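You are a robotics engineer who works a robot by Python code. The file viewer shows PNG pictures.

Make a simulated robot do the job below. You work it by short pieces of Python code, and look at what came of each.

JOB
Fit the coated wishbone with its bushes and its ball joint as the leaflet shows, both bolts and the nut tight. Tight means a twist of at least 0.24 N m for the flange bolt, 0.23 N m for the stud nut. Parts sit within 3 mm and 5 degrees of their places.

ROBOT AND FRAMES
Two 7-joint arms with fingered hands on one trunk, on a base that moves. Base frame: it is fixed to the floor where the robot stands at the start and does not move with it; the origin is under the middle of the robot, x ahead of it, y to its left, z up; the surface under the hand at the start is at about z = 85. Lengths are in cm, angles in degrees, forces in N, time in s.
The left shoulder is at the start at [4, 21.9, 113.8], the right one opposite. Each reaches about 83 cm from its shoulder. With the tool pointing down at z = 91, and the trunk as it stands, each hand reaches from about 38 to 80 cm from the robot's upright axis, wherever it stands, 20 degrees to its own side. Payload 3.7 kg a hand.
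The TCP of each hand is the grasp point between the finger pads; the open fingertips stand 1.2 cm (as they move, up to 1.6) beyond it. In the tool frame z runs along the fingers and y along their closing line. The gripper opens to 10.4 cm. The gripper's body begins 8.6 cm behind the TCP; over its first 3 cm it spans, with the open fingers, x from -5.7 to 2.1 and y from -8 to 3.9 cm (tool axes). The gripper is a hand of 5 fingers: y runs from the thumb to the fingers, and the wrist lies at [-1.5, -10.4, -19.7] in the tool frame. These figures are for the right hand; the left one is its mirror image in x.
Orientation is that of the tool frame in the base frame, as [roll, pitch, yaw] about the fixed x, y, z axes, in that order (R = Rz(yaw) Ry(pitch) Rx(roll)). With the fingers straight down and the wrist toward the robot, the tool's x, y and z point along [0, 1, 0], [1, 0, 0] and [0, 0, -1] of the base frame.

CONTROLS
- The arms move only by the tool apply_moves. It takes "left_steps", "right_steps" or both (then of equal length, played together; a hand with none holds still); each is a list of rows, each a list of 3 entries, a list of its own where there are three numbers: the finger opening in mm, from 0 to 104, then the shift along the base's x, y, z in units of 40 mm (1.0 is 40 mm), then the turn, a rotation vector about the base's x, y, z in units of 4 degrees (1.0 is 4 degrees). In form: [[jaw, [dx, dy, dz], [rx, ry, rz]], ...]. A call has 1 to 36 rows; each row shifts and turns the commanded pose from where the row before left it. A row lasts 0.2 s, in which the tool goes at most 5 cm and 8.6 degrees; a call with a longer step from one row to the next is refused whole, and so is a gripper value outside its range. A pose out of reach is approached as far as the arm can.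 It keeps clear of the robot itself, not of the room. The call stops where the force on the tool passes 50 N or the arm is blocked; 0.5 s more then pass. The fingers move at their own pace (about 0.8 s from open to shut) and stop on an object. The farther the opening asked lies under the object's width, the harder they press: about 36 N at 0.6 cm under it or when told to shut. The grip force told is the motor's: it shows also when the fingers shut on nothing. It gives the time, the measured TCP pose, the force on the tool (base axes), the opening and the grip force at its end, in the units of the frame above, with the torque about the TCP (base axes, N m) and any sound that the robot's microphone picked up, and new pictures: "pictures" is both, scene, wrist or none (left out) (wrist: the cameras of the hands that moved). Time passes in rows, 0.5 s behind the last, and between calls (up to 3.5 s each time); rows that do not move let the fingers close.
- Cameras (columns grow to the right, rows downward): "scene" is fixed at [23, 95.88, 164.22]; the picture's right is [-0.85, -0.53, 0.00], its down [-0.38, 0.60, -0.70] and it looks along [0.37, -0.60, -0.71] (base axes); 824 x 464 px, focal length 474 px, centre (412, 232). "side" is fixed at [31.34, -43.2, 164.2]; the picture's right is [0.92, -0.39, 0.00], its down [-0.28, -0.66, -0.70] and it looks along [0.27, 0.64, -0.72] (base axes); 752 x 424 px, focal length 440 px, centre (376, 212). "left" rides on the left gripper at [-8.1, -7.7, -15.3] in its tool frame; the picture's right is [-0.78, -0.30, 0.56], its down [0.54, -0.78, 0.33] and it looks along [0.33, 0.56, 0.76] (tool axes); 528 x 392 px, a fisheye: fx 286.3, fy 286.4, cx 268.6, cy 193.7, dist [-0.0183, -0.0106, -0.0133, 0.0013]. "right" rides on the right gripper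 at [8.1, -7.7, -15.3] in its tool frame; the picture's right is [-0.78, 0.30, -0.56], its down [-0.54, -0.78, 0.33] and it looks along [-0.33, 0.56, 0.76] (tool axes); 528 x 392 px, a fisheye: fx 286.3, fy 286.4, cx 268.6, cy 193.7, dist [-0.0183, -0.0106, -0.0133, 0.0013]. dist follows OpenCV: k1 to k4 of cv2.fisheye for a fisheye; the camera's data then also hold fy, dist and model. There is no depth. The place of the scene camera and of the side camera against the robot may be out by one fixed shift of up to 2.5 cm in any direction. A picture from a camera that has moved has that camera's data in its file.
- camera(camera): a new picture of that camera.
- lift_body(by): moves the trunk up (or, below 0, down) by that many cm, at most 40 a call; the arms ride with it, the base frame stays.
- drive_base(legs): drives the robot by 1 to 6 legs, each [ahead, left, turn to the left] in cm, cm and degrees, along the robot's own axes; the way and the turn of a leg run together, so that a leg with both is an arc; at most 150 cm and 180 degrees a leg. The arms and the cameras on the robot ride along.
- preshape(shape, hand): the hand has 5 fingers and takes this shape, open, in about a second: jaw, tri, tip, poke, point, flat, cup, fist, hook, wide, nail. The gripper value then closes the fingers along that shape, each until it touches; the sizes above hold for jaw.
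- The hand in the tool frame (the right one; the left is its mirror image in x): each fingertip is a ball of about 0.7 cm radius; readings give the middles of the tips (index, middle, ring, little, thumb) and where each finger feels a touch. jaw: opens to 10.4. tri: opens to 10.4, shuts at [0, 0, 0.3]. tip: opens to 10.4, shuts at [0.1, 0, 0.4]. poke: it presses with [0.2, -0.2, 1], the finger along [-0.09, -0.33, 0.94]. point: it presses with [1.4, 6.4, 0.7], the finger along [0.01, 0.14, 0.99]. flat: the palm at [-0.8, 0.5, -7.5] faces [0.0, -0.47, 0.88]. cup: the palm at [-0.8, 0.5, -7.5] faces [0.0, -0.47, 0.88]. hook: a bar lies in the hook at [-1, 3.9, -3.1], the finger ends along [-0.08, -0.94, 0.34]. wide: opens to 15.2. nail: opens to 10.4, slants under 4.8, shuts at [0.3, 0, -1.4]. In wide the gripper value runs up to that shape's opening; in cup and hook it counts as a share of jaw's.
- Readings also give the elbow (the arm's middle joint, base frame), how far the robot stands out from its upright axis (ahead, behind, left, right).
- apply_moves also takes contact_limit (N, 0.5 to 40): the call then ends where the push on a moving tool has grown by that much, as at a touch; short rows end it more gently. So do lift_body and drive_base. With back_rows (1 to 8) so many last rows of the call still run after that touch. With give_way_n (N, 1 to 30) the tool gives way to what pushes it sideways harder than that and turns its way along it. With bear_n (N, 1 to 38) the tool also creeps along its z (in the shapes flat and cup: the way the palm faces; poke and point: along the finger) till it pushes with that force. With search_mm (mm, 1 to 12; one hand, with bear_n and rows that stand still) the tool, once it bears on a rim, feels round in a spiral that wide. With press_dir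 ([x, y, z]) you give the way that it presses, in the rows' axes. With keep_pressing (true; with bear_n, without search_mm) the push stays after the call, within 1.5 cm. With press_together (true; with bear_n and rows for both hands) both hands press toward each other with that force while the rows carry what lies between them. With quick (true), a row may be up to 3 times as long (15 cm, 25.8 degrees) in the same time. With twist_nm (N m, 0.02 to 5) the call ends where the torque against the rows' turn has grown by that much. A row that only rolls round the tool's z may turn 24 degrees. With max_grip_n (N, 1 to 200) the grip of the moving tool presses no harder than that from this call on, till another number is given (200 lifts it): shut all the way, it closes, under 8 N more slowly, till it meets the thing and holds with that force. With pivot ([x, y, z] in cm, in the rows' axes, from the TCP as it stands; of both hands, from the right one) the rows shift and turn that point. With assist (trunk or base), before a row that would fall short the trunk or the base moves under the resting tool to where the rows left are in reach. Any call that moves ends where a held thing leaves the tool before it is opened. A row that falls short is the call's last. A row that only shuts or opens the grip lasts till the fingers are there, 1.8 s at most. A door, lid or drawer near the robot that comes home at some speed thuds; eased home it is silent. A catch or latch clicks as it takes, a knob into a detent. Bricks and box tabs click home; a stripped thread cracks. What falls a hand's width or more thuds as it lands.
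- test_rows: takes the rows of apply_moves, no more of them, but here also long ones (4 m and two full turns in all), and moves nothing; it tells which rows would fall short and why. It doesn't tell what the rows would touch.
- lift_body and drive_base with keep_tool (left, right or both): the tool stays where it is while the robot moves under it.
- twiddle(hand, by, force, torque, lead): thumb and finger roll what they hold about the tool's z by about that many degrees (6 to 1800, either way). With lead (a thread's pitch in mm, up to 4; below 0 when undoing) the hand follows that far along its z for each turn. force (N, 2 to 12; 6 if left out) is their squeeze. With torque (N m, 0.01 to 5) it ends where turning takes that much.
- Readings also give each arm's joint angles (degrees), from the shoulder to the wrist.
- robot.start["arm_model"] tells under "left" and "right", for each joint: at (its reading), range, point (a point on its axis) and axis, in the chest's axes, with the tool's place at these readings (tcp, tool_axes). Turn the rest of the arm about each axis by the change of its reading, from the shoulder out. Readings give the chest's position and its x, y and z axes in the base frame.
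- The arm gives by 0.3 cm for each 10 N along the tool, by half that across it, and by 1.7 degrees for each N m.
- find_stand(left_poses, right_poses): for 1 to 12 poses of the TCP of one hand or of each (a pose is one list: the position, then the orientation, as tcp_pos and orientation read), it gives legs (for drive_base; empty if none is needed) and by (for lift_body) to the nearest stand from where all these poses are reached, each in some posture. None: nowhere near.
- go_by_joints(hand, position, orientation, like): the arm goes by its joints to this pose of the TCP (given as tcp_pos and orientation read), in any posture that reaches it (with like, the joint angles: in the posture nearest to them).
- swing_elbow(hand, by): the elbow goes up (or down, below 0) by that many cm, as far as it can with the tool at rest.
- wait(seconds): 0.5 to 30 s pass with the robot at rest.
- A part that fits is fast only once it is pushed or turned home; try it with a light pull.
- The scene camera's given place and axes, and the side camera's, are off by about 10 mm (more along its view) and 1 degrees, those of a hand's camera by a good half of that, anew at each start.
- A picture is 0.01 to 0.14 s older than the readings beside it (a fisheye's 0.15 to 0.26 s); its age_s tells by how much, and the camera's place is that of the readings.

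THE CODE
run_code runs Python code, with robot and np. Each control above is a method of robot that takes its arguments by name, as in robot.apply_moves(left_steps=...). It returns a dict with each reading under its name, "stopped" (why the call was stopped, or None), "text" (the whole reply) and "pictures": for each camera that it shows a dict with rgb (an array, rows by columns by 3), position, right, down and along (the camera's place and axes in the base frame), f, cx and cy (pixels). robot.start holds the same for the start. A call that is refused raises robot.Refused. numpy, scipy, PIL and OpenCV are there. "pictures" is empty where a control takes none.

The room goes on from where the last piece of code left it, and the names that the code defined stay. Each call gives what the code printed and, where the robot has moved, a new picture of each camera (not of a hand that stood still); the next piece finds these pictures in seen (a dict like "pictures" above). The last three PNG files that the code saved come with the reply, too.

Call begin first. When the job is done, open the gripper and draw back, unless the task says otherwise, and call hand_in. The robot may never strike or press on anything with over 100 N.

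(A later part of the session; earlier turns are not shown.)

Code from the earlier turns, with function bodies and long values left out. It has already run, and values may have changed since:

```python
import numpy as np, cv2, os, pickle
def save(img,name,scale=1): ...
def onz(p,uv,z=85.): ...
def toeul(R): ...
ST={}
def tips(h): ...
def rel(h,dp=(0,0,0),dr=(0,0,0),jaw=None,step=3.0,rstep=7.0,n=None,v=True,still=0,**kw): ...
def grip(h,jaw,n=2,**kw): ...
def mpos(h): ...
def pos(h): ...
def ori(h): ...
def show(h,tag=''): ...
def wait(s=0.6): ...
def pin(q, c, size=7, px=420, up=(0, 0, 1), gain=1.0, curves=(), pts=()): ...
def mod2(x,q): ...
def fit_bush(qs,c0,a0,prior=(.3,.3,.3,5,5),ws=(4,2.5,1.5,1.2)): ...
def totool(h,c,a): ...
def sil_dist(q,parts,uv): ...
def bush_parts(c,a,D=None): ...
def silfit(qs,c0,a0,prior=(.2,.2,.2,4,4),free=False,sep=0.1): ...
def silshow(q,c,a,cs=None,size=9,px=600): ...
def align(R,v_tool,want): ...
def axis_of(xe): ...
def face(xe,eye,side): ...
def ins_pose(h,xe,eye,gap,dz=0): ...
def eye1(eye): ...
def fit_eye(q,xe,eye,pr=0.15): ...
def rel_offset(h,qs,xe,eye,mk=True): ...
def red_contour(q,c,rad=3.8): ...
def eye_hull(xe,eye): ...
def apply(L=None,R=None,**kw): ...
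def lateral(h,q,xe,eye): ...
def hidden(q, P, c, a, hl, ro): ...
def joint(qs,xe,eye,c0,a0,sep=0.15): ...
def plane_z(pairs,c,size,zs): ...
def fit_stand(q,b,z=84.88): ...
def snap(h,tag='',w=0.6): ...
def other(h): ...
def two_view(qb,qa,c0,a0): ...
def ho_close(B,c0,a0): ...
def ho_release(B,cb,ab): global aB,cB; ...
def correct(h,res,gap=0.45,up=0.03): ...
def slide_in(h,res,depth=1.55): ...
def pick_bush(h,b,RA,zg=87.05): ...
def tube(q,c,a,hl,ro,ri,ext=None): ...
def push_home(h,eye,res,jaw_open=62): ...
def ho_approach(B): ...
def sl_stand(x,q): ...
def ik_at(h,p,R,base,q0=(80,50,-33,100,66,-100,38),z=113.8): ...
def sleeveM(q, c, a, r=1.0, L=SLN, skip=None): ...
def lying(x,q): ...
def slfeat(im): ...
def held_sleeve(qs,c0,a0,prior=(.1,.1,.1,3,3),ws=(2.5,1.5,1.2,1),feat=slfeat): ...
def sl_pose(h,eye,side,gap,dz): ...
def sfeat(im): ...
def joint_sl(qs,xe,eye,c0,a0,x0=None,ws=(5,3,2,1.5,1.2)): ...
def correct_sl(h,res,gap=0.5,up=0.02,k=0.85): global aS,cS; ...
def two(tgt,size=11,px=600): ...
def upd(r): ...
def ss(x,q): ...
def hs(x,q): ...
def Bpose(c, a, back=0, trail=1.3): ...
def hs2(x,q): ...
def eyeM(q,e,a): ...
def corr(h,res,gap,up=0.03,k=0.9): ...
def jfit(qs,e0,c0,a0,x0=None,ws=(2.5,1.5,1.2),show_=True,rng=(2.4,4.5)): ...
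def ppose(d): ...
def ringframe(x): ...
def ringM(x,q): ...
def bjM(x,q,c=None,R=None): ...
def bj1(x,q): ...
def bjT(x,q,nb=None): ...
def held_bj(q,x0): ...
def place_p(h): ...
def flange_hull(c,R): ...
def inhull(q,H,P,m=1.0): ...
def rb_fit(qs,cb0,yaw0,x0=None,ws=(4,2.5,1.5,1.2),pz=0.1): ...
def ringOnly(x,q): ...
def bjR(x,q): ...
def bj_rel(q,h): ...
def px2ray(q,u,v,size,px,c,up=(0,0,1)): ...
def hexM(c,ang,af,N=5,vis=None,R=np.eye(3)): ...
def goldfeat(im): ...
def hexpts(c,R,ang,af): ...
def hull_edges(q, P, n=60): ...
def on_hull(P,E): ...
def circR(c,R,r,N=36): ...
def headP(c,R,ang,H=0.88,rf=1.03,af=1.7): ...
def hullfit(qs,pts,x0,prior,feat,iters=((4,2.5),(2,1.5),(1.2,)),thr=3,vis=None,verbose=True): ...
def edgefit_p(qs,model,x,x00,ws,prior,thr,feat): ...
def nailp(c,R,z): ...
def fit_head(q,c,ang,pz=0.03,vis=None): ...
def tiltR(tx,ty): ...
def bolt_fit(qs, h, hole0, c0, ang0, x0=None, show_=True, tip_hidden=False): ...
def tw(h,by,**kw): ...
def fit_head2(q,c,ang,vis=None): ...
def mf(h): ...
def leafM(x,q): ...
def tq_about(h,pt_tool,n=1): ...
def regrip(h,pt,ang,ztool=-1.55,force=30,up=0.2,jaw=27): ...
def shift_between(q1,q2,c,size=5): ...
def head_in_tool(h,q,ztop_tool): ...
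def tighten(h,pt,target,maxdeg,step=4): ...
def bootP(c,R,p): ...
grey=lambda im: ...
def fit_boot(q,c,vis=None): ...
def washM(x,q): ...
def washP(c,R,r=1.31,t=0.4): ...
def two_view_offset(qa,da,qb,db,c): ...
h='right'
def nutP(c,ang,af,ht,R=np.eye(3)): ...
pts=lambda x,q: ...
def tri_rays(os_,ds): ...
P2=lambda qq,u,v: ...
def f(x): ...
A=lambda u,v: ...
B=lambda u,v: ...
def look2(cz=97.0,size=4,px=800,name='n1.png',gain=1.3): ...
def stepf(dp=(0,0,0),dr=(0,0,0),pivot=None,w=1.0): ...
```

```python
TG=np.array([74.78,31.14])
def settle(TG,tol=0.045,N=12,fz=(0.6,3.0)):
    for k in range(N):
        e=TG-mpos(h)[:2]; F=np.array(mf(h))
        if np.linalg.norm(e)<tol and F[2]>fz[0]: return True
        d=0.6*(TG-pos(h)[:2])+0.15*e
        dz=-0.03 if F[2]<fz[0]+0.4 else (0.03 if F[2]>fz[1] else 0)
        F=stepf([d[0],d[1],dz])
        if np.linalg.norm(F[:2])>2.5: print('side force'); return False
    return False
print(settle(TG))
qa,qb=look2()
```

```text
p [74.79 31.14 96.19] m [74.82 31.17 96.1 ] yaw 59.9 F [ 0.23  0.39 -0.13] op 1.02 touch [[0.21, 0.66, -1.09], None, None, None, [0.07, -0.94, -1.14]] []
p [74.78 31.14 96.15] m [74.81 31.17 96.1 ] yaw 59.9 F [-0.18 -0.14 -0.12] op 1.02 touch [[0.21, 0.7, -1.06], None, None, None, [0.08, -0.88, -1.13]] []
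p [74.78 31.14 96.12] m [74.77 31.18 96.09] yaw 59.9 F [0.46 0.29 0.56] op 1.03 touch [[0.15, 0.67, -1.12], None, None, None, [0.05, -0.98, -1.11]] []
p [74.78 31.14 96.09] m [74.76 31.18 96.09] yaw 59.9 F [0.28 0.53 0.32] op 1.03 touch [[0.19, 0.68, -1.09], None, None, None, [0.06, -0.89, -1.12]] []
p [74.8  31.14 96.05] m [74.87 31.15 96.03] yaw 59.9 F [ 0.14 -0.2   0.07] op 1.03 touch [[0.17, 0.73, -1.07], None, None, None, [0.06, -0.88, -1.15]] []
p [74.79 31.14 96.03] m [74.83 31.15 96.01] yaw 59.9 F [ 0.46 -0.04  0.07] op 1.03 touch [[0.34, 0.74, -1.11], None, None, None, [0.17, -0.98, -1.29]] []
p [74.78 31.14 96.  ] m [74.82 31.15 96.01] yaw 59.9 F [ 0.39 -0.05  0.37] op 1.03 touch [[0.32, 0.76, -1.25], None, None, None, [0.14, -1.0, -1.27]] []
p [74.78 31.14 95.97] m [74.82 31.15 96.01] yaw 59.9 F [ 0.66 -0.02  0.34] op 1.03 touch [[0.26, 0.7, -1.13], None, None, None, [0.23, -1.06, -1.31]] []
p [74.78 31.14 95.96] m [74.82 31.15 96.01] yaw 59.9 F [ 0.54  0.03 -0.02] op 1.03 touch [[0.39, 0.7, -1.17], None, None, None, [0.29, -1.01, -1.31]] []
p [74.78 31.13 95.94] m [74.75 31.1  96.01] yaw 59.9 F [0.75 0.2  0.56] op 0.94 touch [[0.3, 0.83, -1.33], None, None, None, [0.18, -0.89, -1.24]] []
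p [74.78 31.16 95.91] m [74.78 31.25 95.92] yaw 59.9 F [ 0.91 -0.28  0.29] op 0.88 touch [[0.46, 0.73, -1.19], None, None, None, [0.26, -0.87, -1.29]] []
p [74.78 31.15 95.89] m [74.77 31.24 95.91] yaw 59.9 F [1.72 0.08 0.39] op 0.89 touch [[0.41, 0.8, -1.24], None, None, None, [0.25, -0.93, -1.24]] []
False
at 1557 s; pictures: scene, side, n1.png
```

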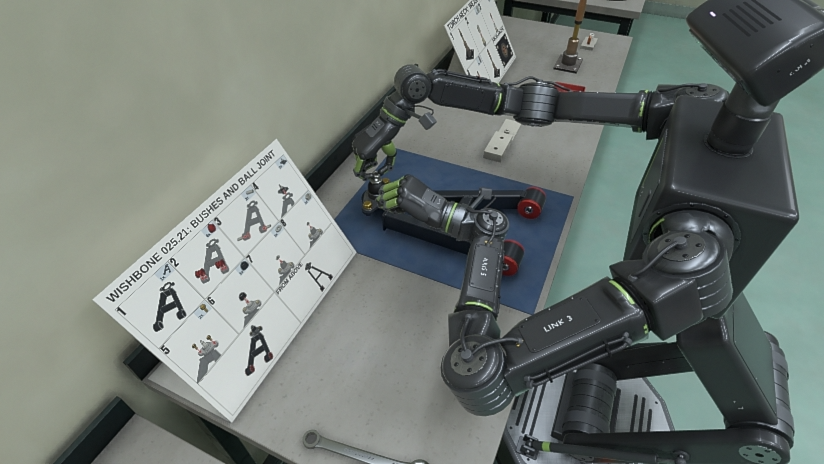

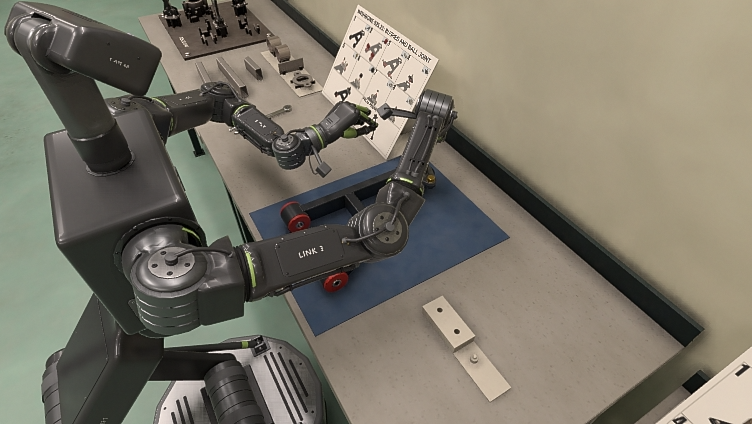

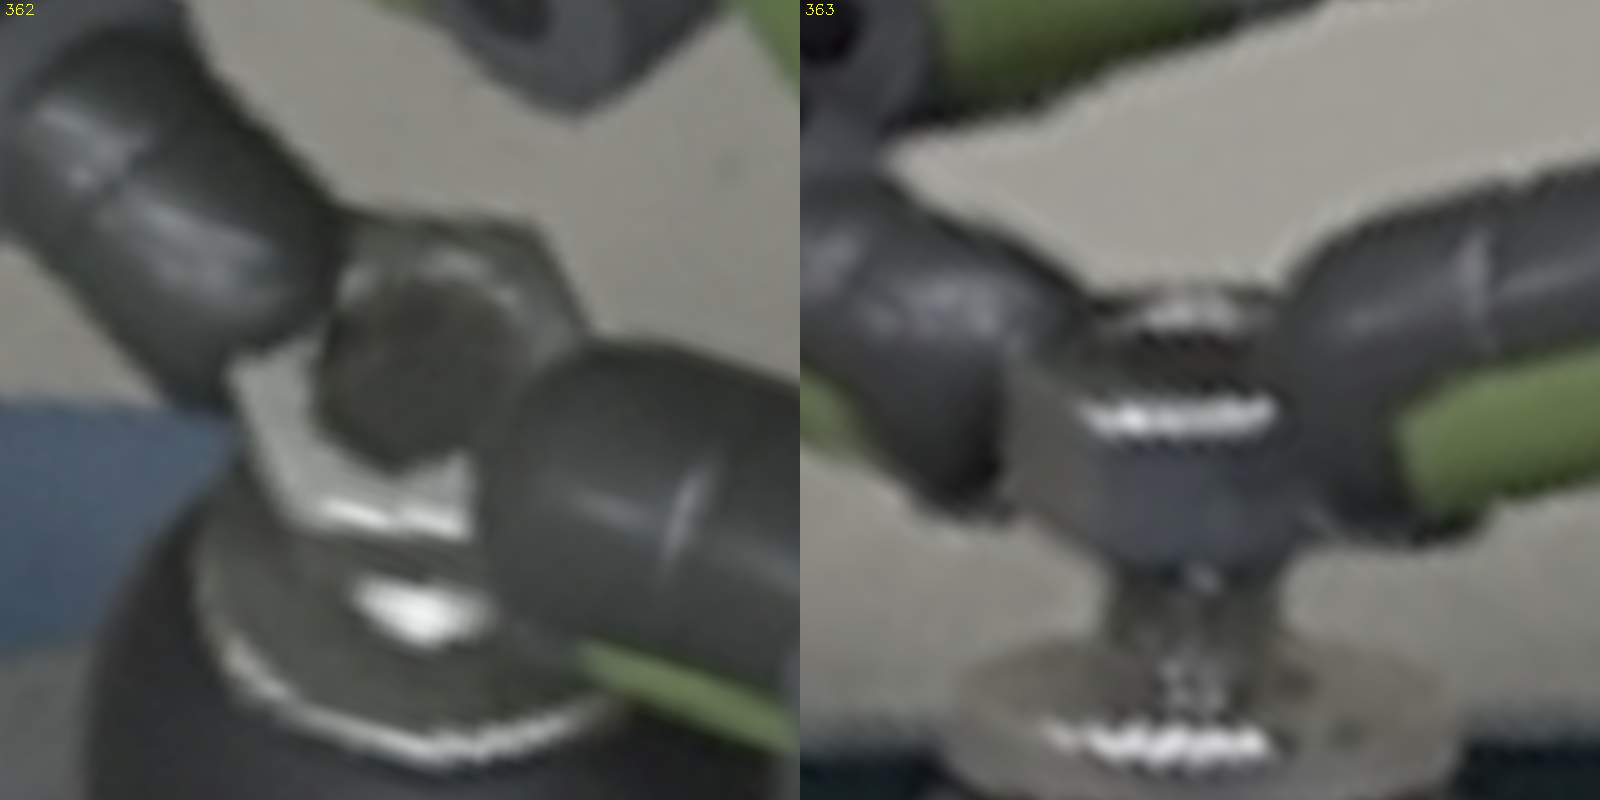

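```python
F=stepf([0.08,-0.04,0.02])
F=stepf([0.05,-0.01,0.0]) if F[0]>0.3 else F
qa,qb=look2(96.8)
```

```text
p [74.84 31.12 95.9 ] m [74.73 31.12 95.89] yaw 59.9 F [0.89 0.59 0.36] op 0.88 touch [[0.46, 0.86, -1.2], None, None, None, [0.11, -0.82, -1.3]] []
p [74.88 31.11 95.89] m [74.81 31.1  95.84] yaw 59.9 F [ 0.43  2.04 -0.3 ] op 0.96 touch [[0.2, 0.69, -1.18], None, None, None, [0.37, -1.01, -1.0]] []
at 1561 s; pictures: scene, side, n1.png
```

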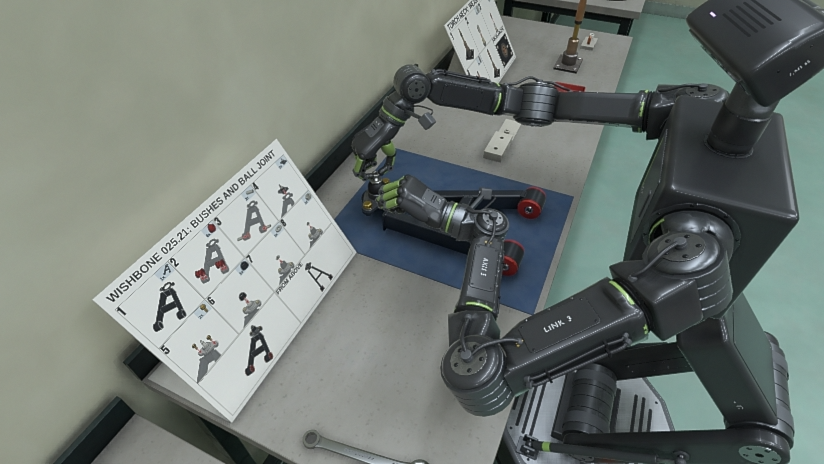

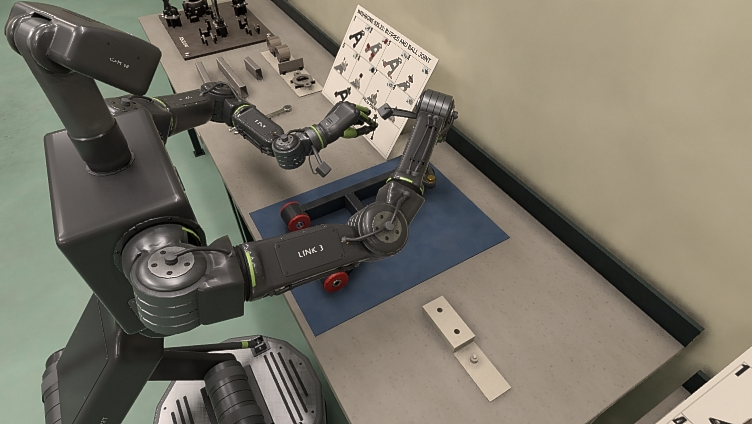

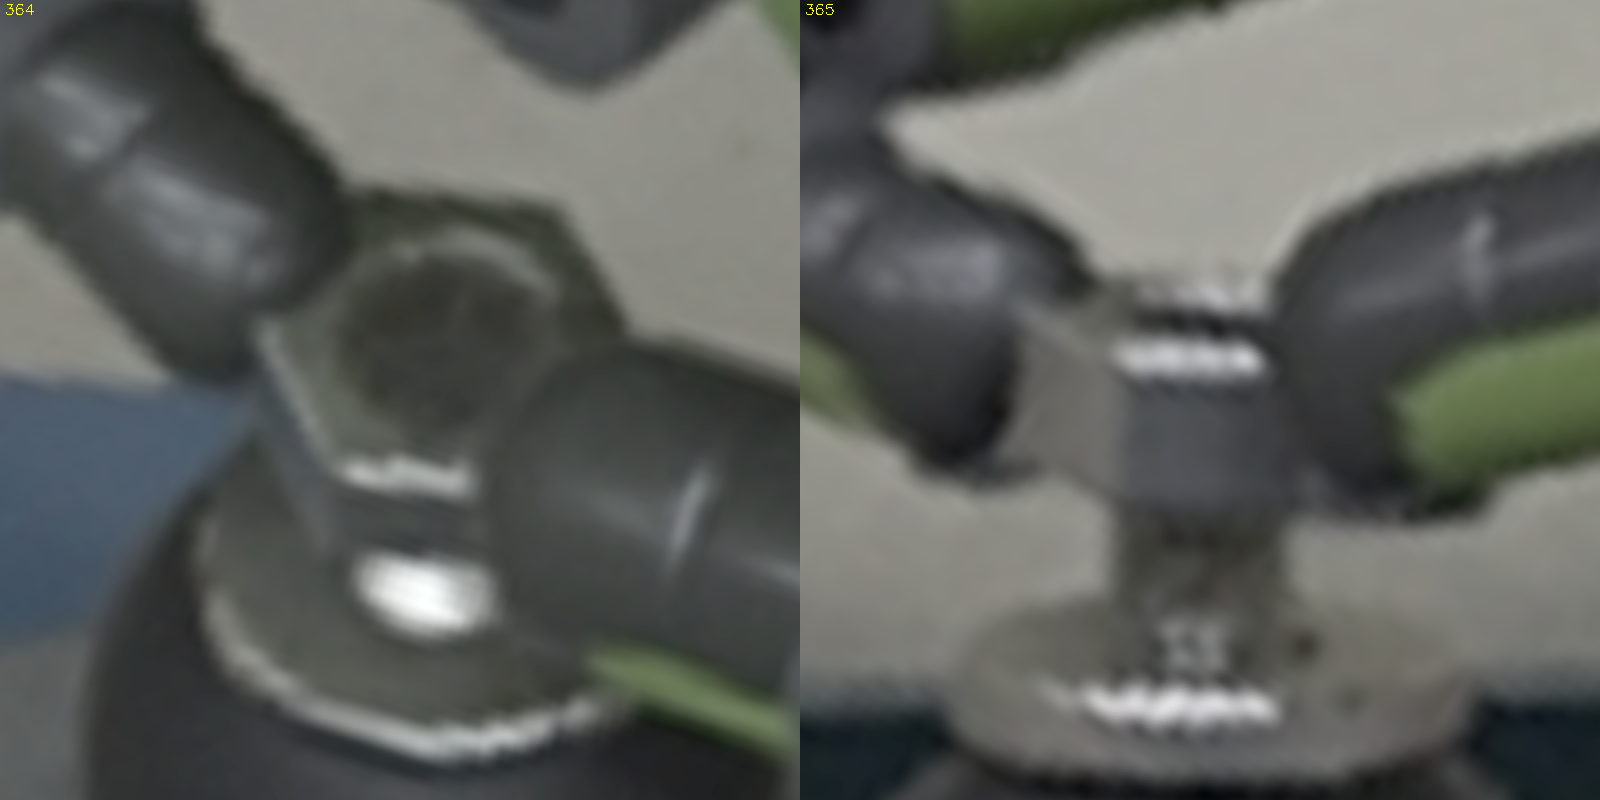

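```python
F=stepf([0.02,0.06,0.0])
for k in range(6):
    d=np.clip(0.035*F[:2],-0.05,0.05)
    F=stepf([d[0],d[1],-0.05])
    if F[2]>1.5 or np.linalg.norm(F[:2])>3: break
qa,qb=look2(96.8)
```

```text
p [74.9  31.17 95.89] m [74.81 31.1  95.86] yaw 59.9 F [ 0.24  2.75 -0.85] op 0.96 touch [[0.15, 0.73, -1.27], None, None, None, [0.38, -0.98, -1.0]] []
p [74.91 31.22 95.84] m [74.81 31.1  95.87] yaw 59.9 F [ 0.46  2.69 -0.68] op 0.96 touch [[0.2, 0.7, -1.24], None, None, None, [0.42, -0.96, -0.95]] []
p [74.91 31.25 95.8 ] m [74.83 31.15 95.84] yaw 59.9 F [-0.47  0.3  -0.27] op 0.97 touch [[0.21, 0.74, -1.21], None, None, None, [0.43, -1.02, -1.04]] []
p [74.88 31.24 95.76] m [74.8  31.16 95.82] yaw 60.0 F [0.77 0.28 0.6 ] op 0.97 touch [[0.19, 0.77, -1.15], None, None, None, [0.45, -1.03, -1.11]] []
p [74.91 31.25 95.74] m [74.95 31.24 95.88] yaw 60.0 F [-0.46 -0.83  0.64] op 0.97 touch [[0.13, 0.57, -1.13], None, None, None, [0.41, -1.07, -1.02]] []
p [74.9  31.22 95.72] m [74.95 31.21 95.85] yaw 60.0 F [0.51 1.19 0.34] op 0.94 touch [[0.22, 0.67, -1.28], None, None, None, [0.28, -1.0, -1.07]] []
p [74.91 31.27 95.7 ] m [74.87 31.32 95.84] yaw 60.0 F [-0.76 -0.6  -0.6 ] op 0.94 touch [[0.2, 0.58, -1.19], None, None, None, [0.26, -1.03, -1.04]] []
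at 1573 s; pictures: scene, side, n1.png
```

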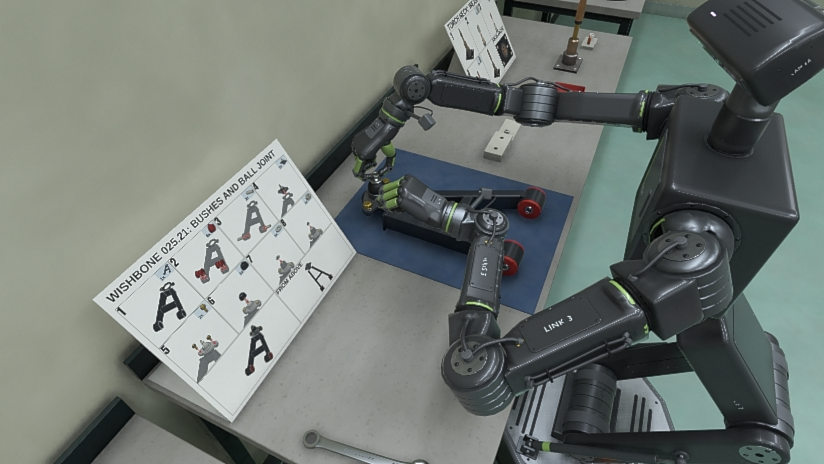

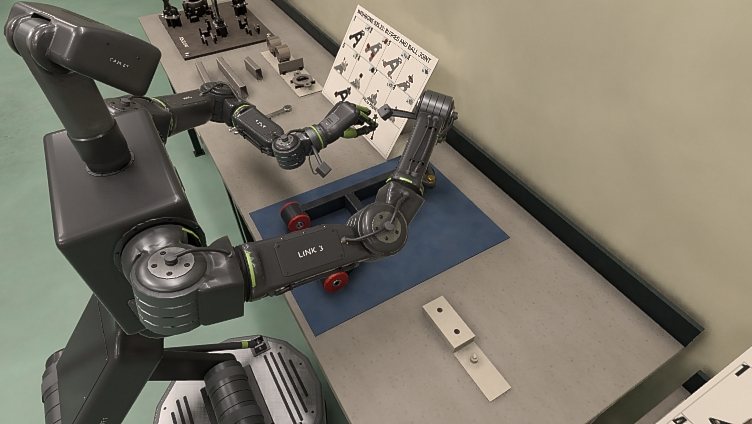

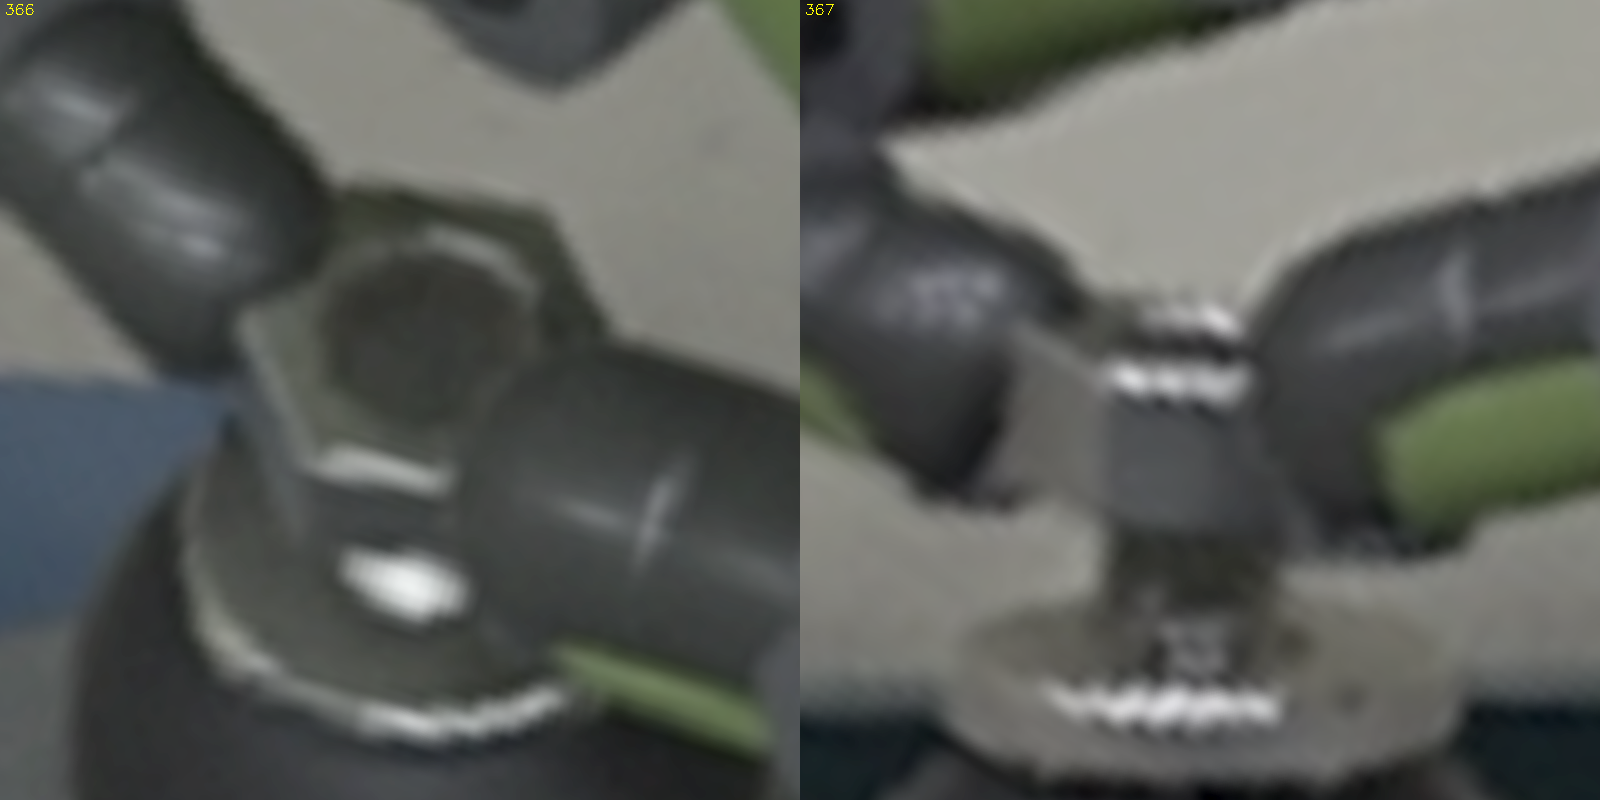

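```python
r=grip(h,26,n=3)
print([l for l in r['text'].split('\n') if l.startswith('heard')])
qa,qb=look2(96.8); print(ST['right_fingertips'])
```

```text
R p [74.91 31.27 95.7 ] dm [-0.03  0.02  0.16] o [-179.8   -0.3  150. ] F [-0.3 -0.4  0.1] T [ 0.    0.02 -0.01] op 2.61 g 0.0 left_mean force: [-0.25, 0.09, 0.04] | right_mean force: [-0.22, -0.07, -0.2] | right joints allow a turn about the tool's z of: [100.0, -20.0]
[]
[[0.17, 1.99, -1.23], [-0.91, -0.39, -4.85], [-2.49, -0.64, -5.62], [-3.66, -0.79, -6.11], [0.18, -2.2, -1.55]]
at 1575 s; pictures: scene, right, side, n1.png
```

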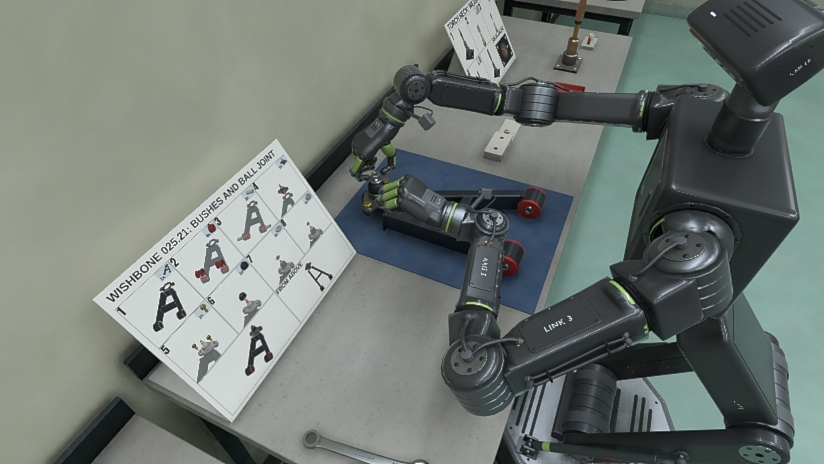

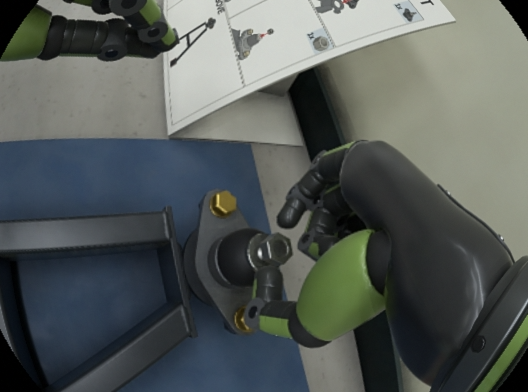

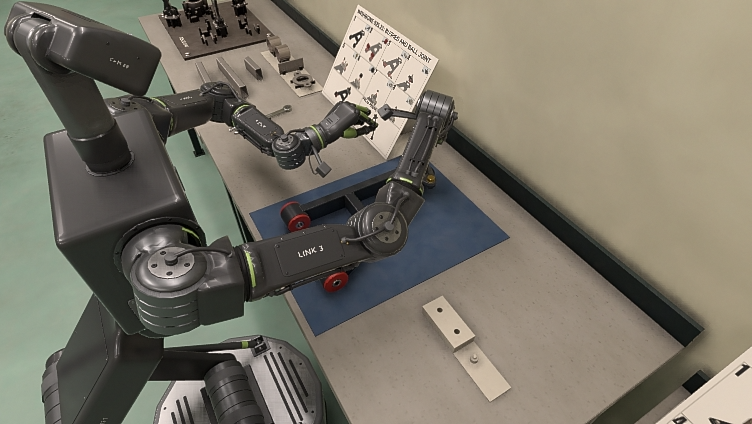

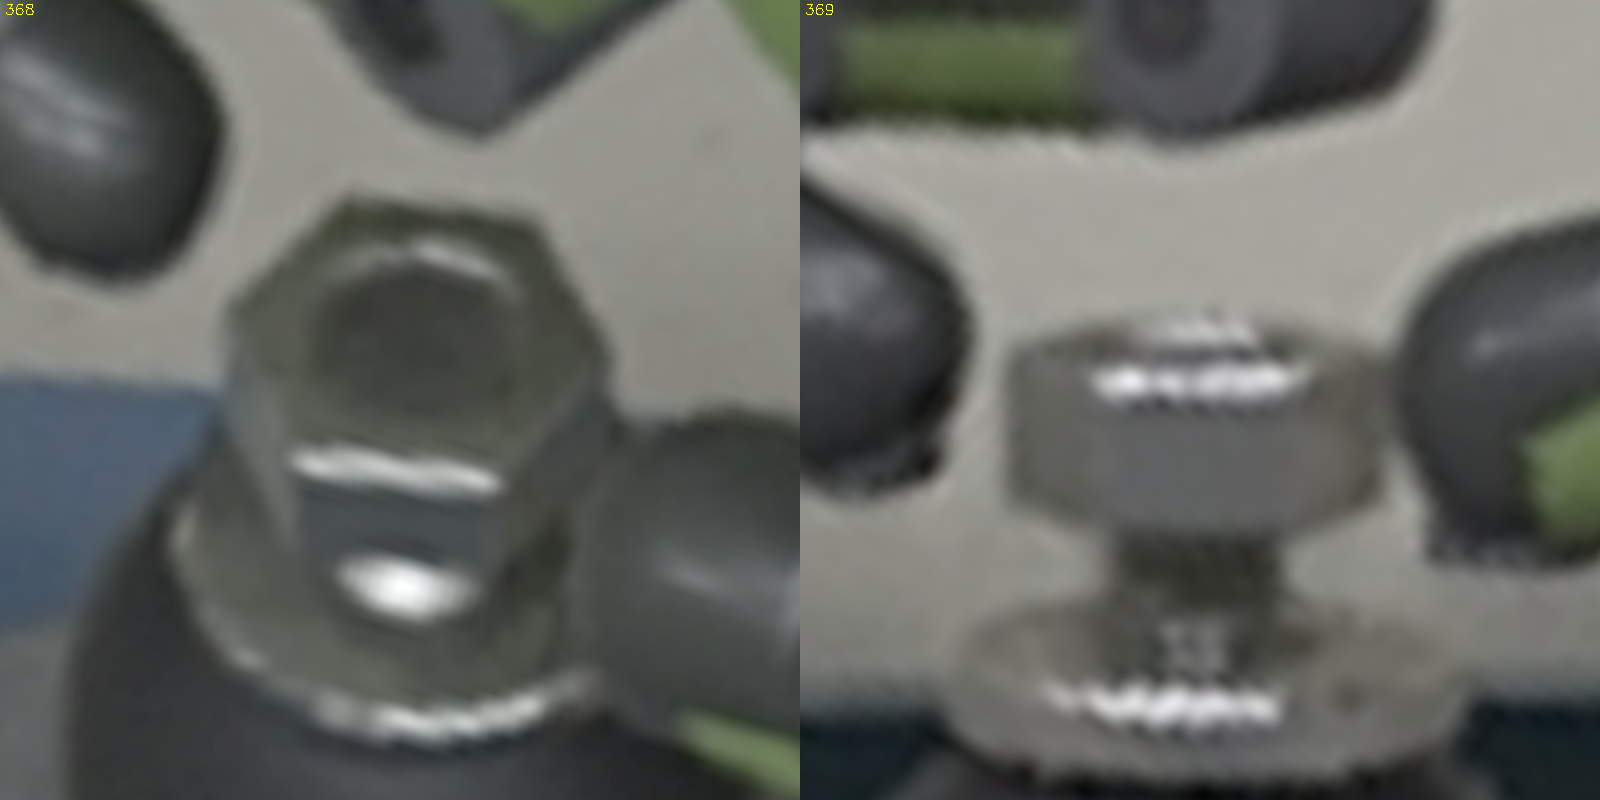

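```python
cc_=np.array([74.6,31.2,96.8])
for z in (97.15,97.25,97.35):
    nb=onz(qa,np.array(px2ray(qa,418,335,4,800,cc_)),z); print(nb, ori(h).T@(nb-mpos(h)))
print(mpos(h),tips(h)[[0,4]])
```

```text
[74.75 31.14 97.15] [ 0.04 -0.19 -1.3 ]
[74.68 31.13 97.25] [ 0.1  -0.25 -1.4 ]
[74.6  31.11 97.35] [ 0.16 -0.3  -1.5 ]
[74.88 31.29 95.85] [[75.77 33.08 96.92]
 [73.66 29.46 97.25]]
at 1575 s; pictures: none, as the robot has not moved
```

```python
rel(h,[-0.02,-0.08,0.03],n=2,jaw=22,still=1)
r=tw(h,360,force=6,lead=1.5)
print([l for l in r['text'].split('\n') if not l.startswith(('left_','right_joint','chest','right_elbow'))][:25])
qa,qb=look2(96.8)
```

```text
R p [74.91 31.17 95.71] dm [ 0.11 -0.09 -0.1 ] o [-179.8   -0.3  150. ] F [ 0.6  0.6 -0.4] T [-0.02 -0.02  0.01] op 2.21 g 0.1 right joints allow a turn about the tool's z of: [100.0, -20.0]
 R p [74.86 31.15 95.6 ] dm [0. 0. 0.] o [-179.9   -0.3  150. ] F [-0.4 -0.3  0.2] T [-0.01  0.02 -0.01] op 2.03 g 0.0 left_mean force: [-0.03, 0.22, 0.15] | right_mean force: [1.11, 0.24, 0.02] | fingers rolled: 359.0 | strokes: 10
['time_s: 1598.2', 'right_tcp_pos: [74.86, 31.15, 95.6]', 'right_orientation: [-179.9, -0.3, 150.0]', 'right_ft_force: [-0.4, -0.3, 0.2]', 'right_mean force: [1.11, 0.24, 0.02]', 'right_ft_torque: [-0.01, 0.02, -0.01]', 'right_opening: 2.03', 'right_grip_force: 0.0', 'right_shape: nail', 'right_fingertips: [[0.78, 1.82, -1.27], [-0.86, -0.33, -4.92], [-2.51, -0.69, -5.7], [-3.66, -0.8, -6.36], [-0.31, -1.64, -1.61]]', 'trunk travel left (down, up): [-37.3, 9.9]', 'robot x, y, heading: [12.09, 20.32, 7.8]', 'stands out: [70.3, 36.0, 48.2, 31.0]', 'fingers rolled: 359.0', 'strokes: 10']
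at 1599 s; pictures: scene, right, side, n1.png
```

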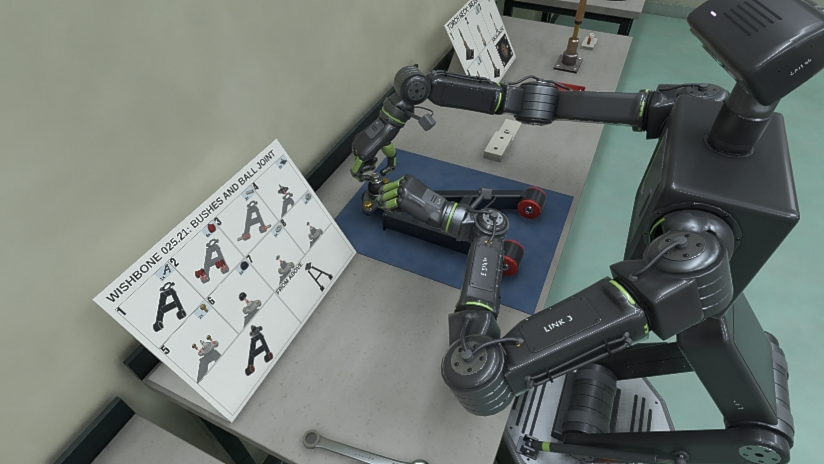

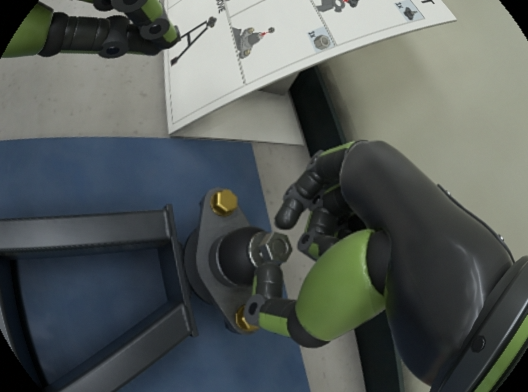

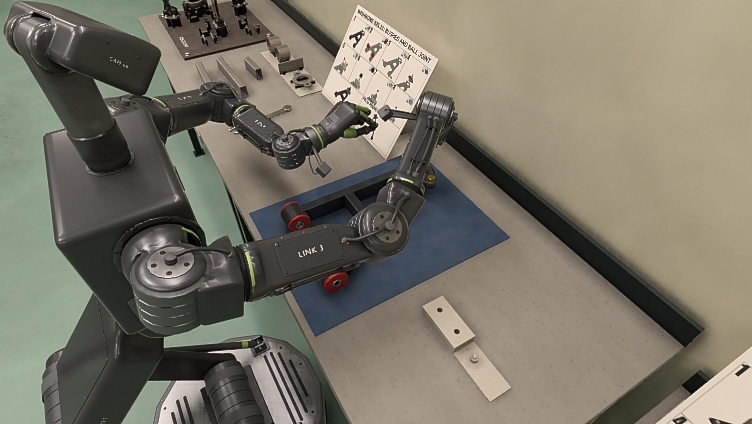

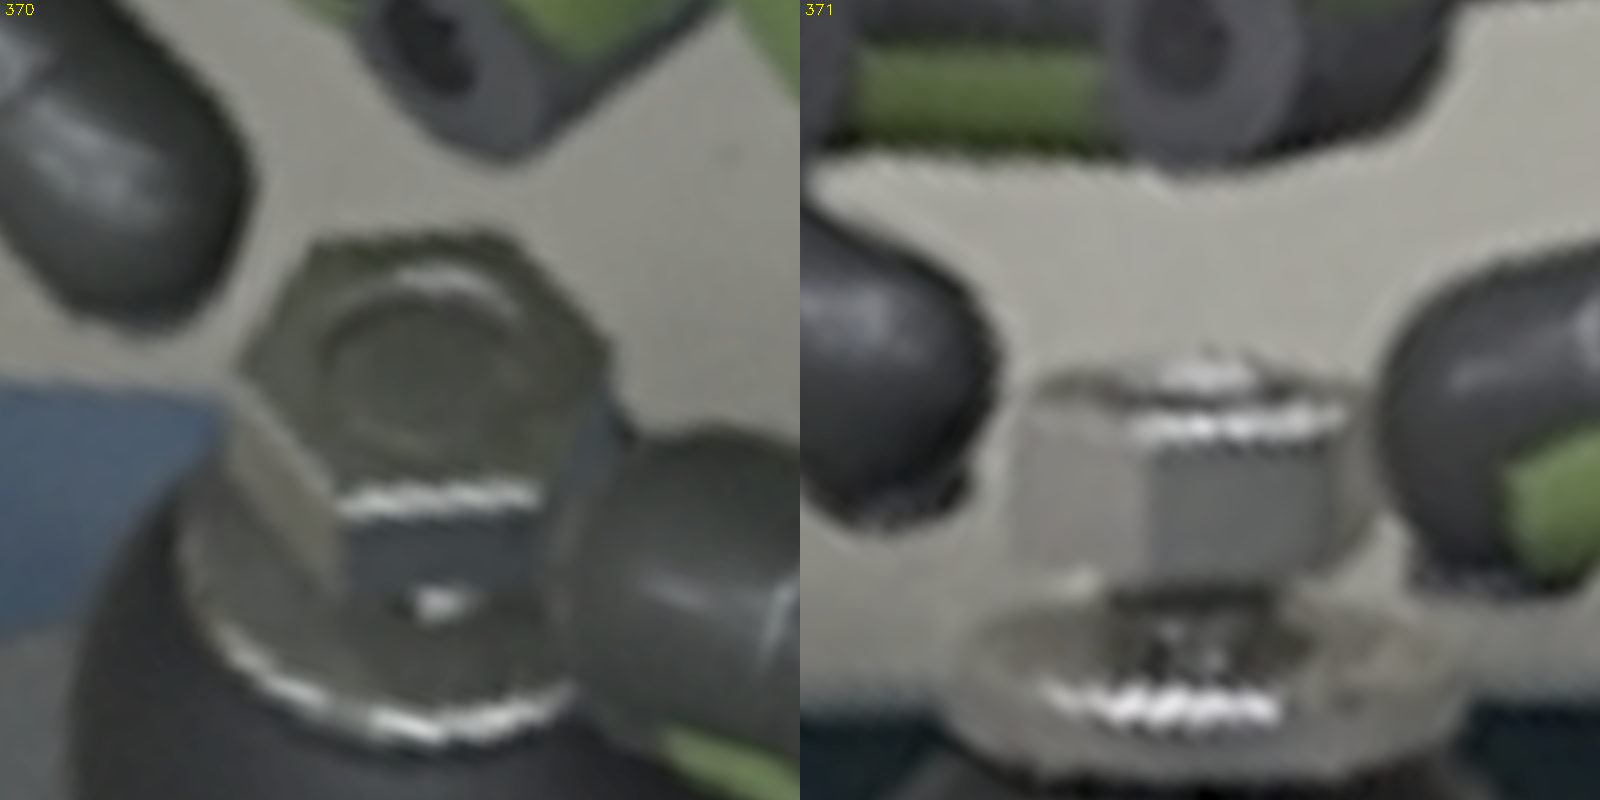

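```python
r=tw(h,540,force=6,lead=2.1)
print([l for l in r['text'].split('\n') if l.startswith(('heard','stopped','fingers','strokes','why','twiddle'))])
qa,qb=look2(96.5)
```

```text
R p [74.75 31.25 95.22] dm [0. 0. 0.] o [-179.9   -0.3  150. ] F [ 0.2  0.2 -0.6] T [ 0.   -0.05  0.  ] op 2.17 g 0.1 left_mean force: [0.17, -0.1, -0.06] | right_mean force: [0.71, 0.72, 0.04] | fingers rolled: 538.0 | strokes: 15
['fingers rolled: 538.0', 'strokes: 15']
at 1632 s; pictures: scene, side, n1.png
```

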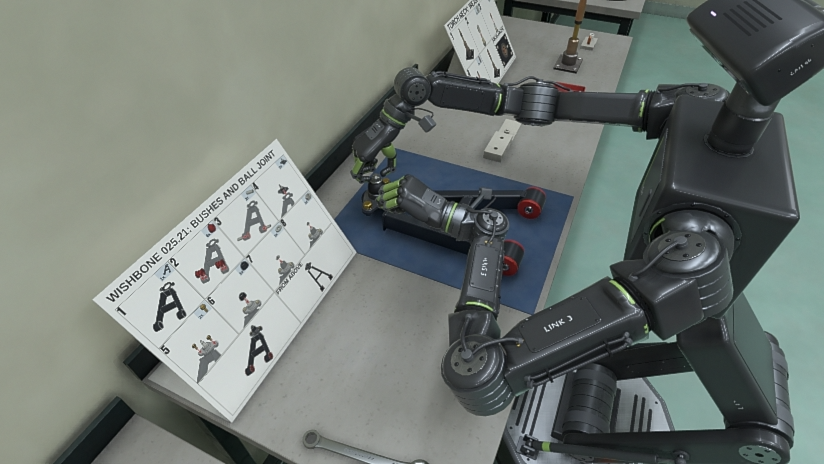

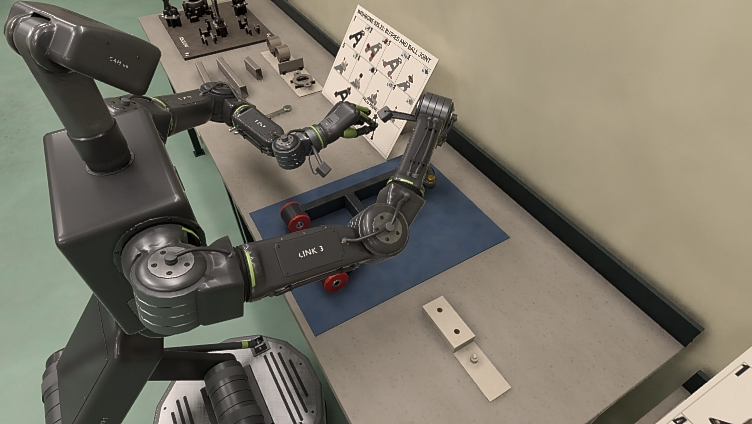

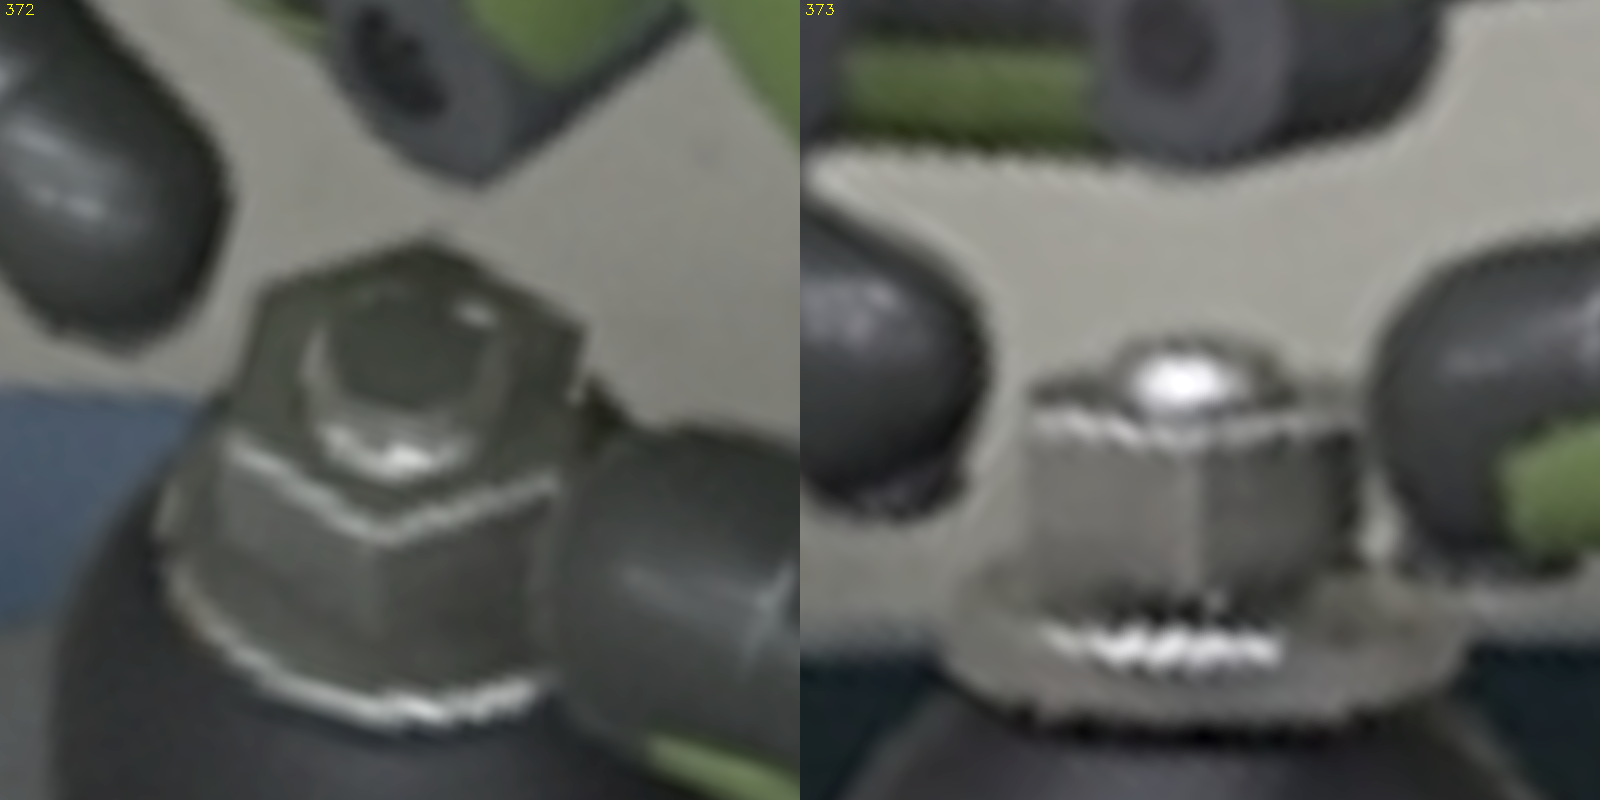

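```python
r=tw(h,330,force=6,lead=1.0)
print([l for l in r['text'].split('\n') if not l.startswith(('left_','right_','chest','trunk','robot','stands'))])
qa,qb=look2(96.5)
```

```text
R p [74.82 31.13 95.34] dm [0. 0. 0.] o [-179.9   -0.3  150. ] F [-0.1 -0.5  0.1] T [ 0.    0.02 -0.01] op 2.15 g 0.0 left_mean force: [0.14, 0.08, 0.05] | right_mean force: [0.19, 0.61, 0.55] | fingers rolled: 327.0 | strokes: 11
['time_s: 1656.0', 'fingers rolled: 327.0', 'strokes: 11']
at 1657 s; pictures: scene, side, n1.png
```

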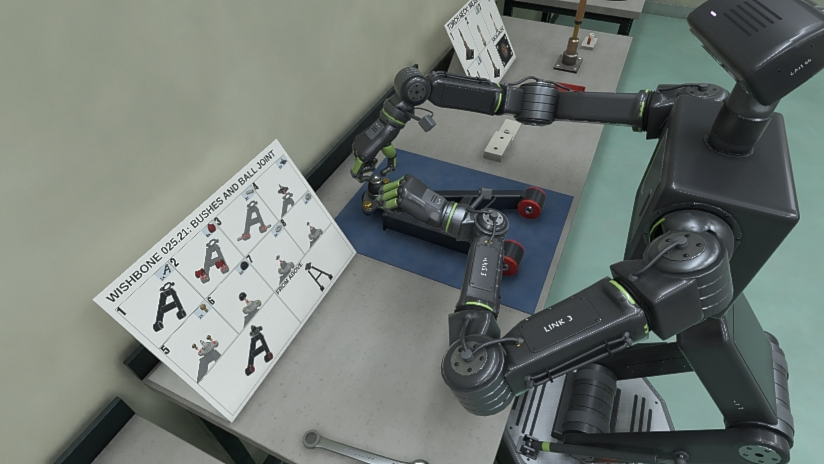

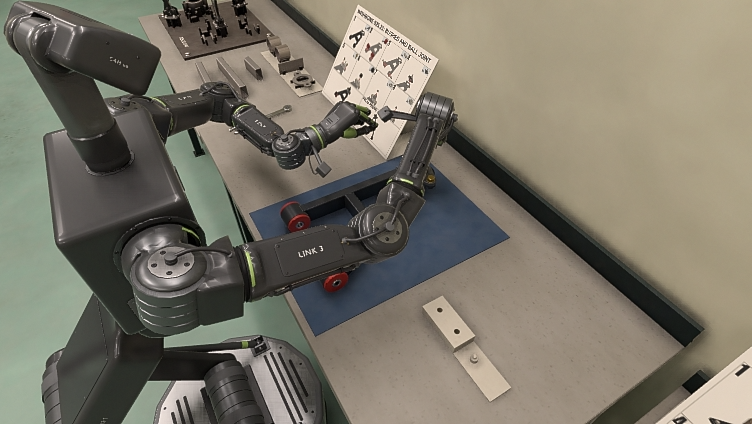

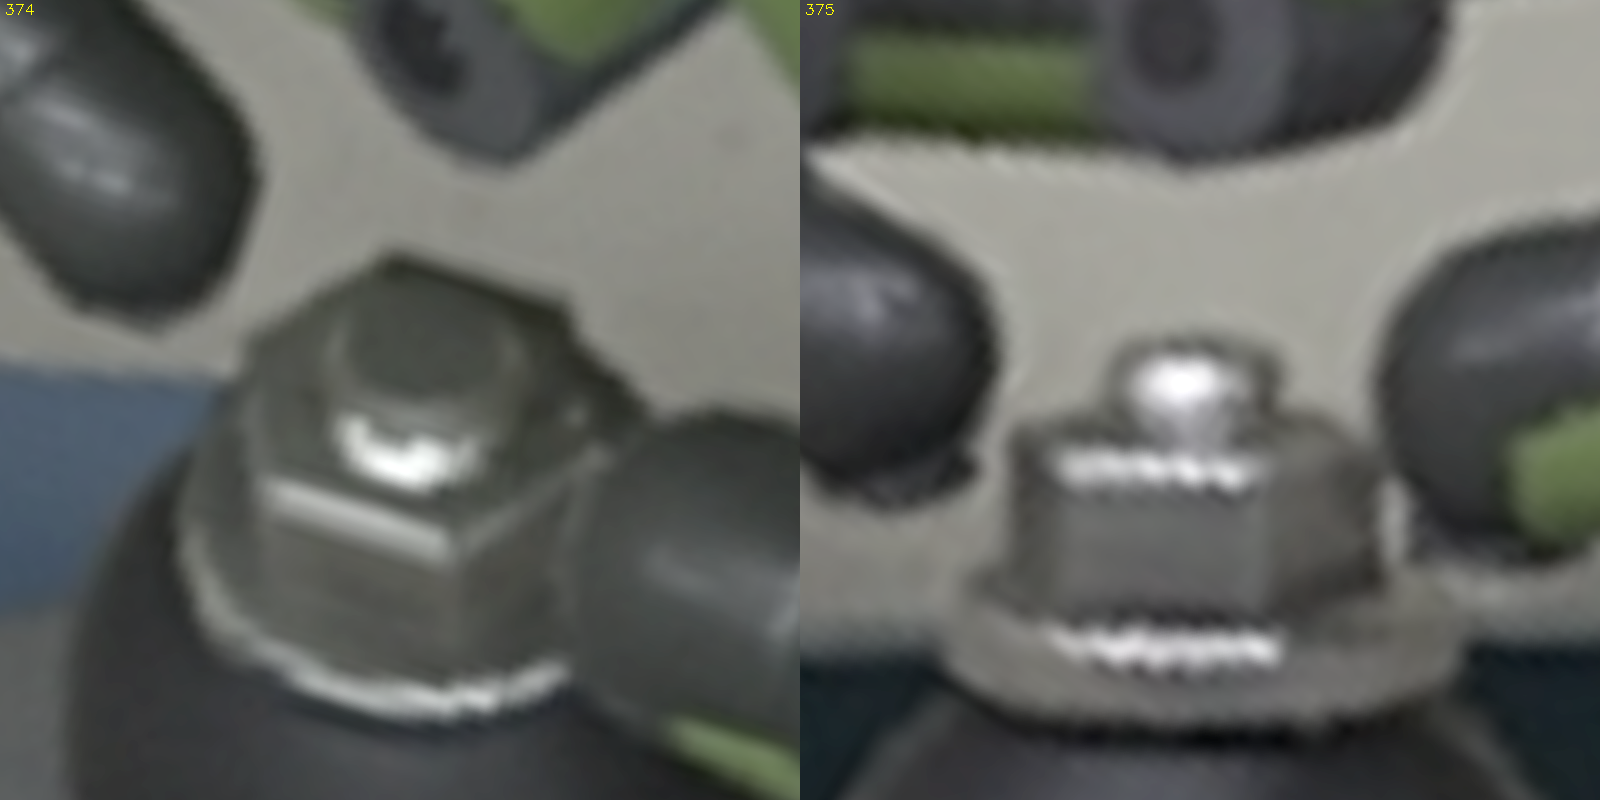

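```python
rel(h,[0,0,-0.12],n=2,contact_limit=2,still=1)
r=tw(h,120,force=6,lead=0.3)
print([l for l in r['text'].split('\n') if not l.startswith(('left_','right_','chest','trunk','robot','stands'))])
qa,qb=look2(96.5)
```

```text
R p [74.86 31.19 95.28] dm [0.04 0.06 0.06] o [-179.9   -0.3  150. ] F [-0.5 -0.3  0. ] T [-0.02  0.04  0.  ] op 2.23 g 0.0 right joints allow a turn about the tool's z of: [100.0, -20.0]
 R p [74.95 31.28 95.46] dm [0. 0. 0.] o [-179.9   -0.3  150. ] F [ 0.2  0.5 -0.3] T [ 0.04 -0.01  0.  ] op 1.93 g 0.0 left_mean force: [0.18, 0.05, -0.06] | right_mean force: [0.66, 0.13, 0.47] | fingers rolled: 118.0 | strokes: 5
['time_s: 1670.3', 'fingers rolled: 118.0', 'strokes: 5']
at 1671 s; pictures: scene, side, n1.png
```

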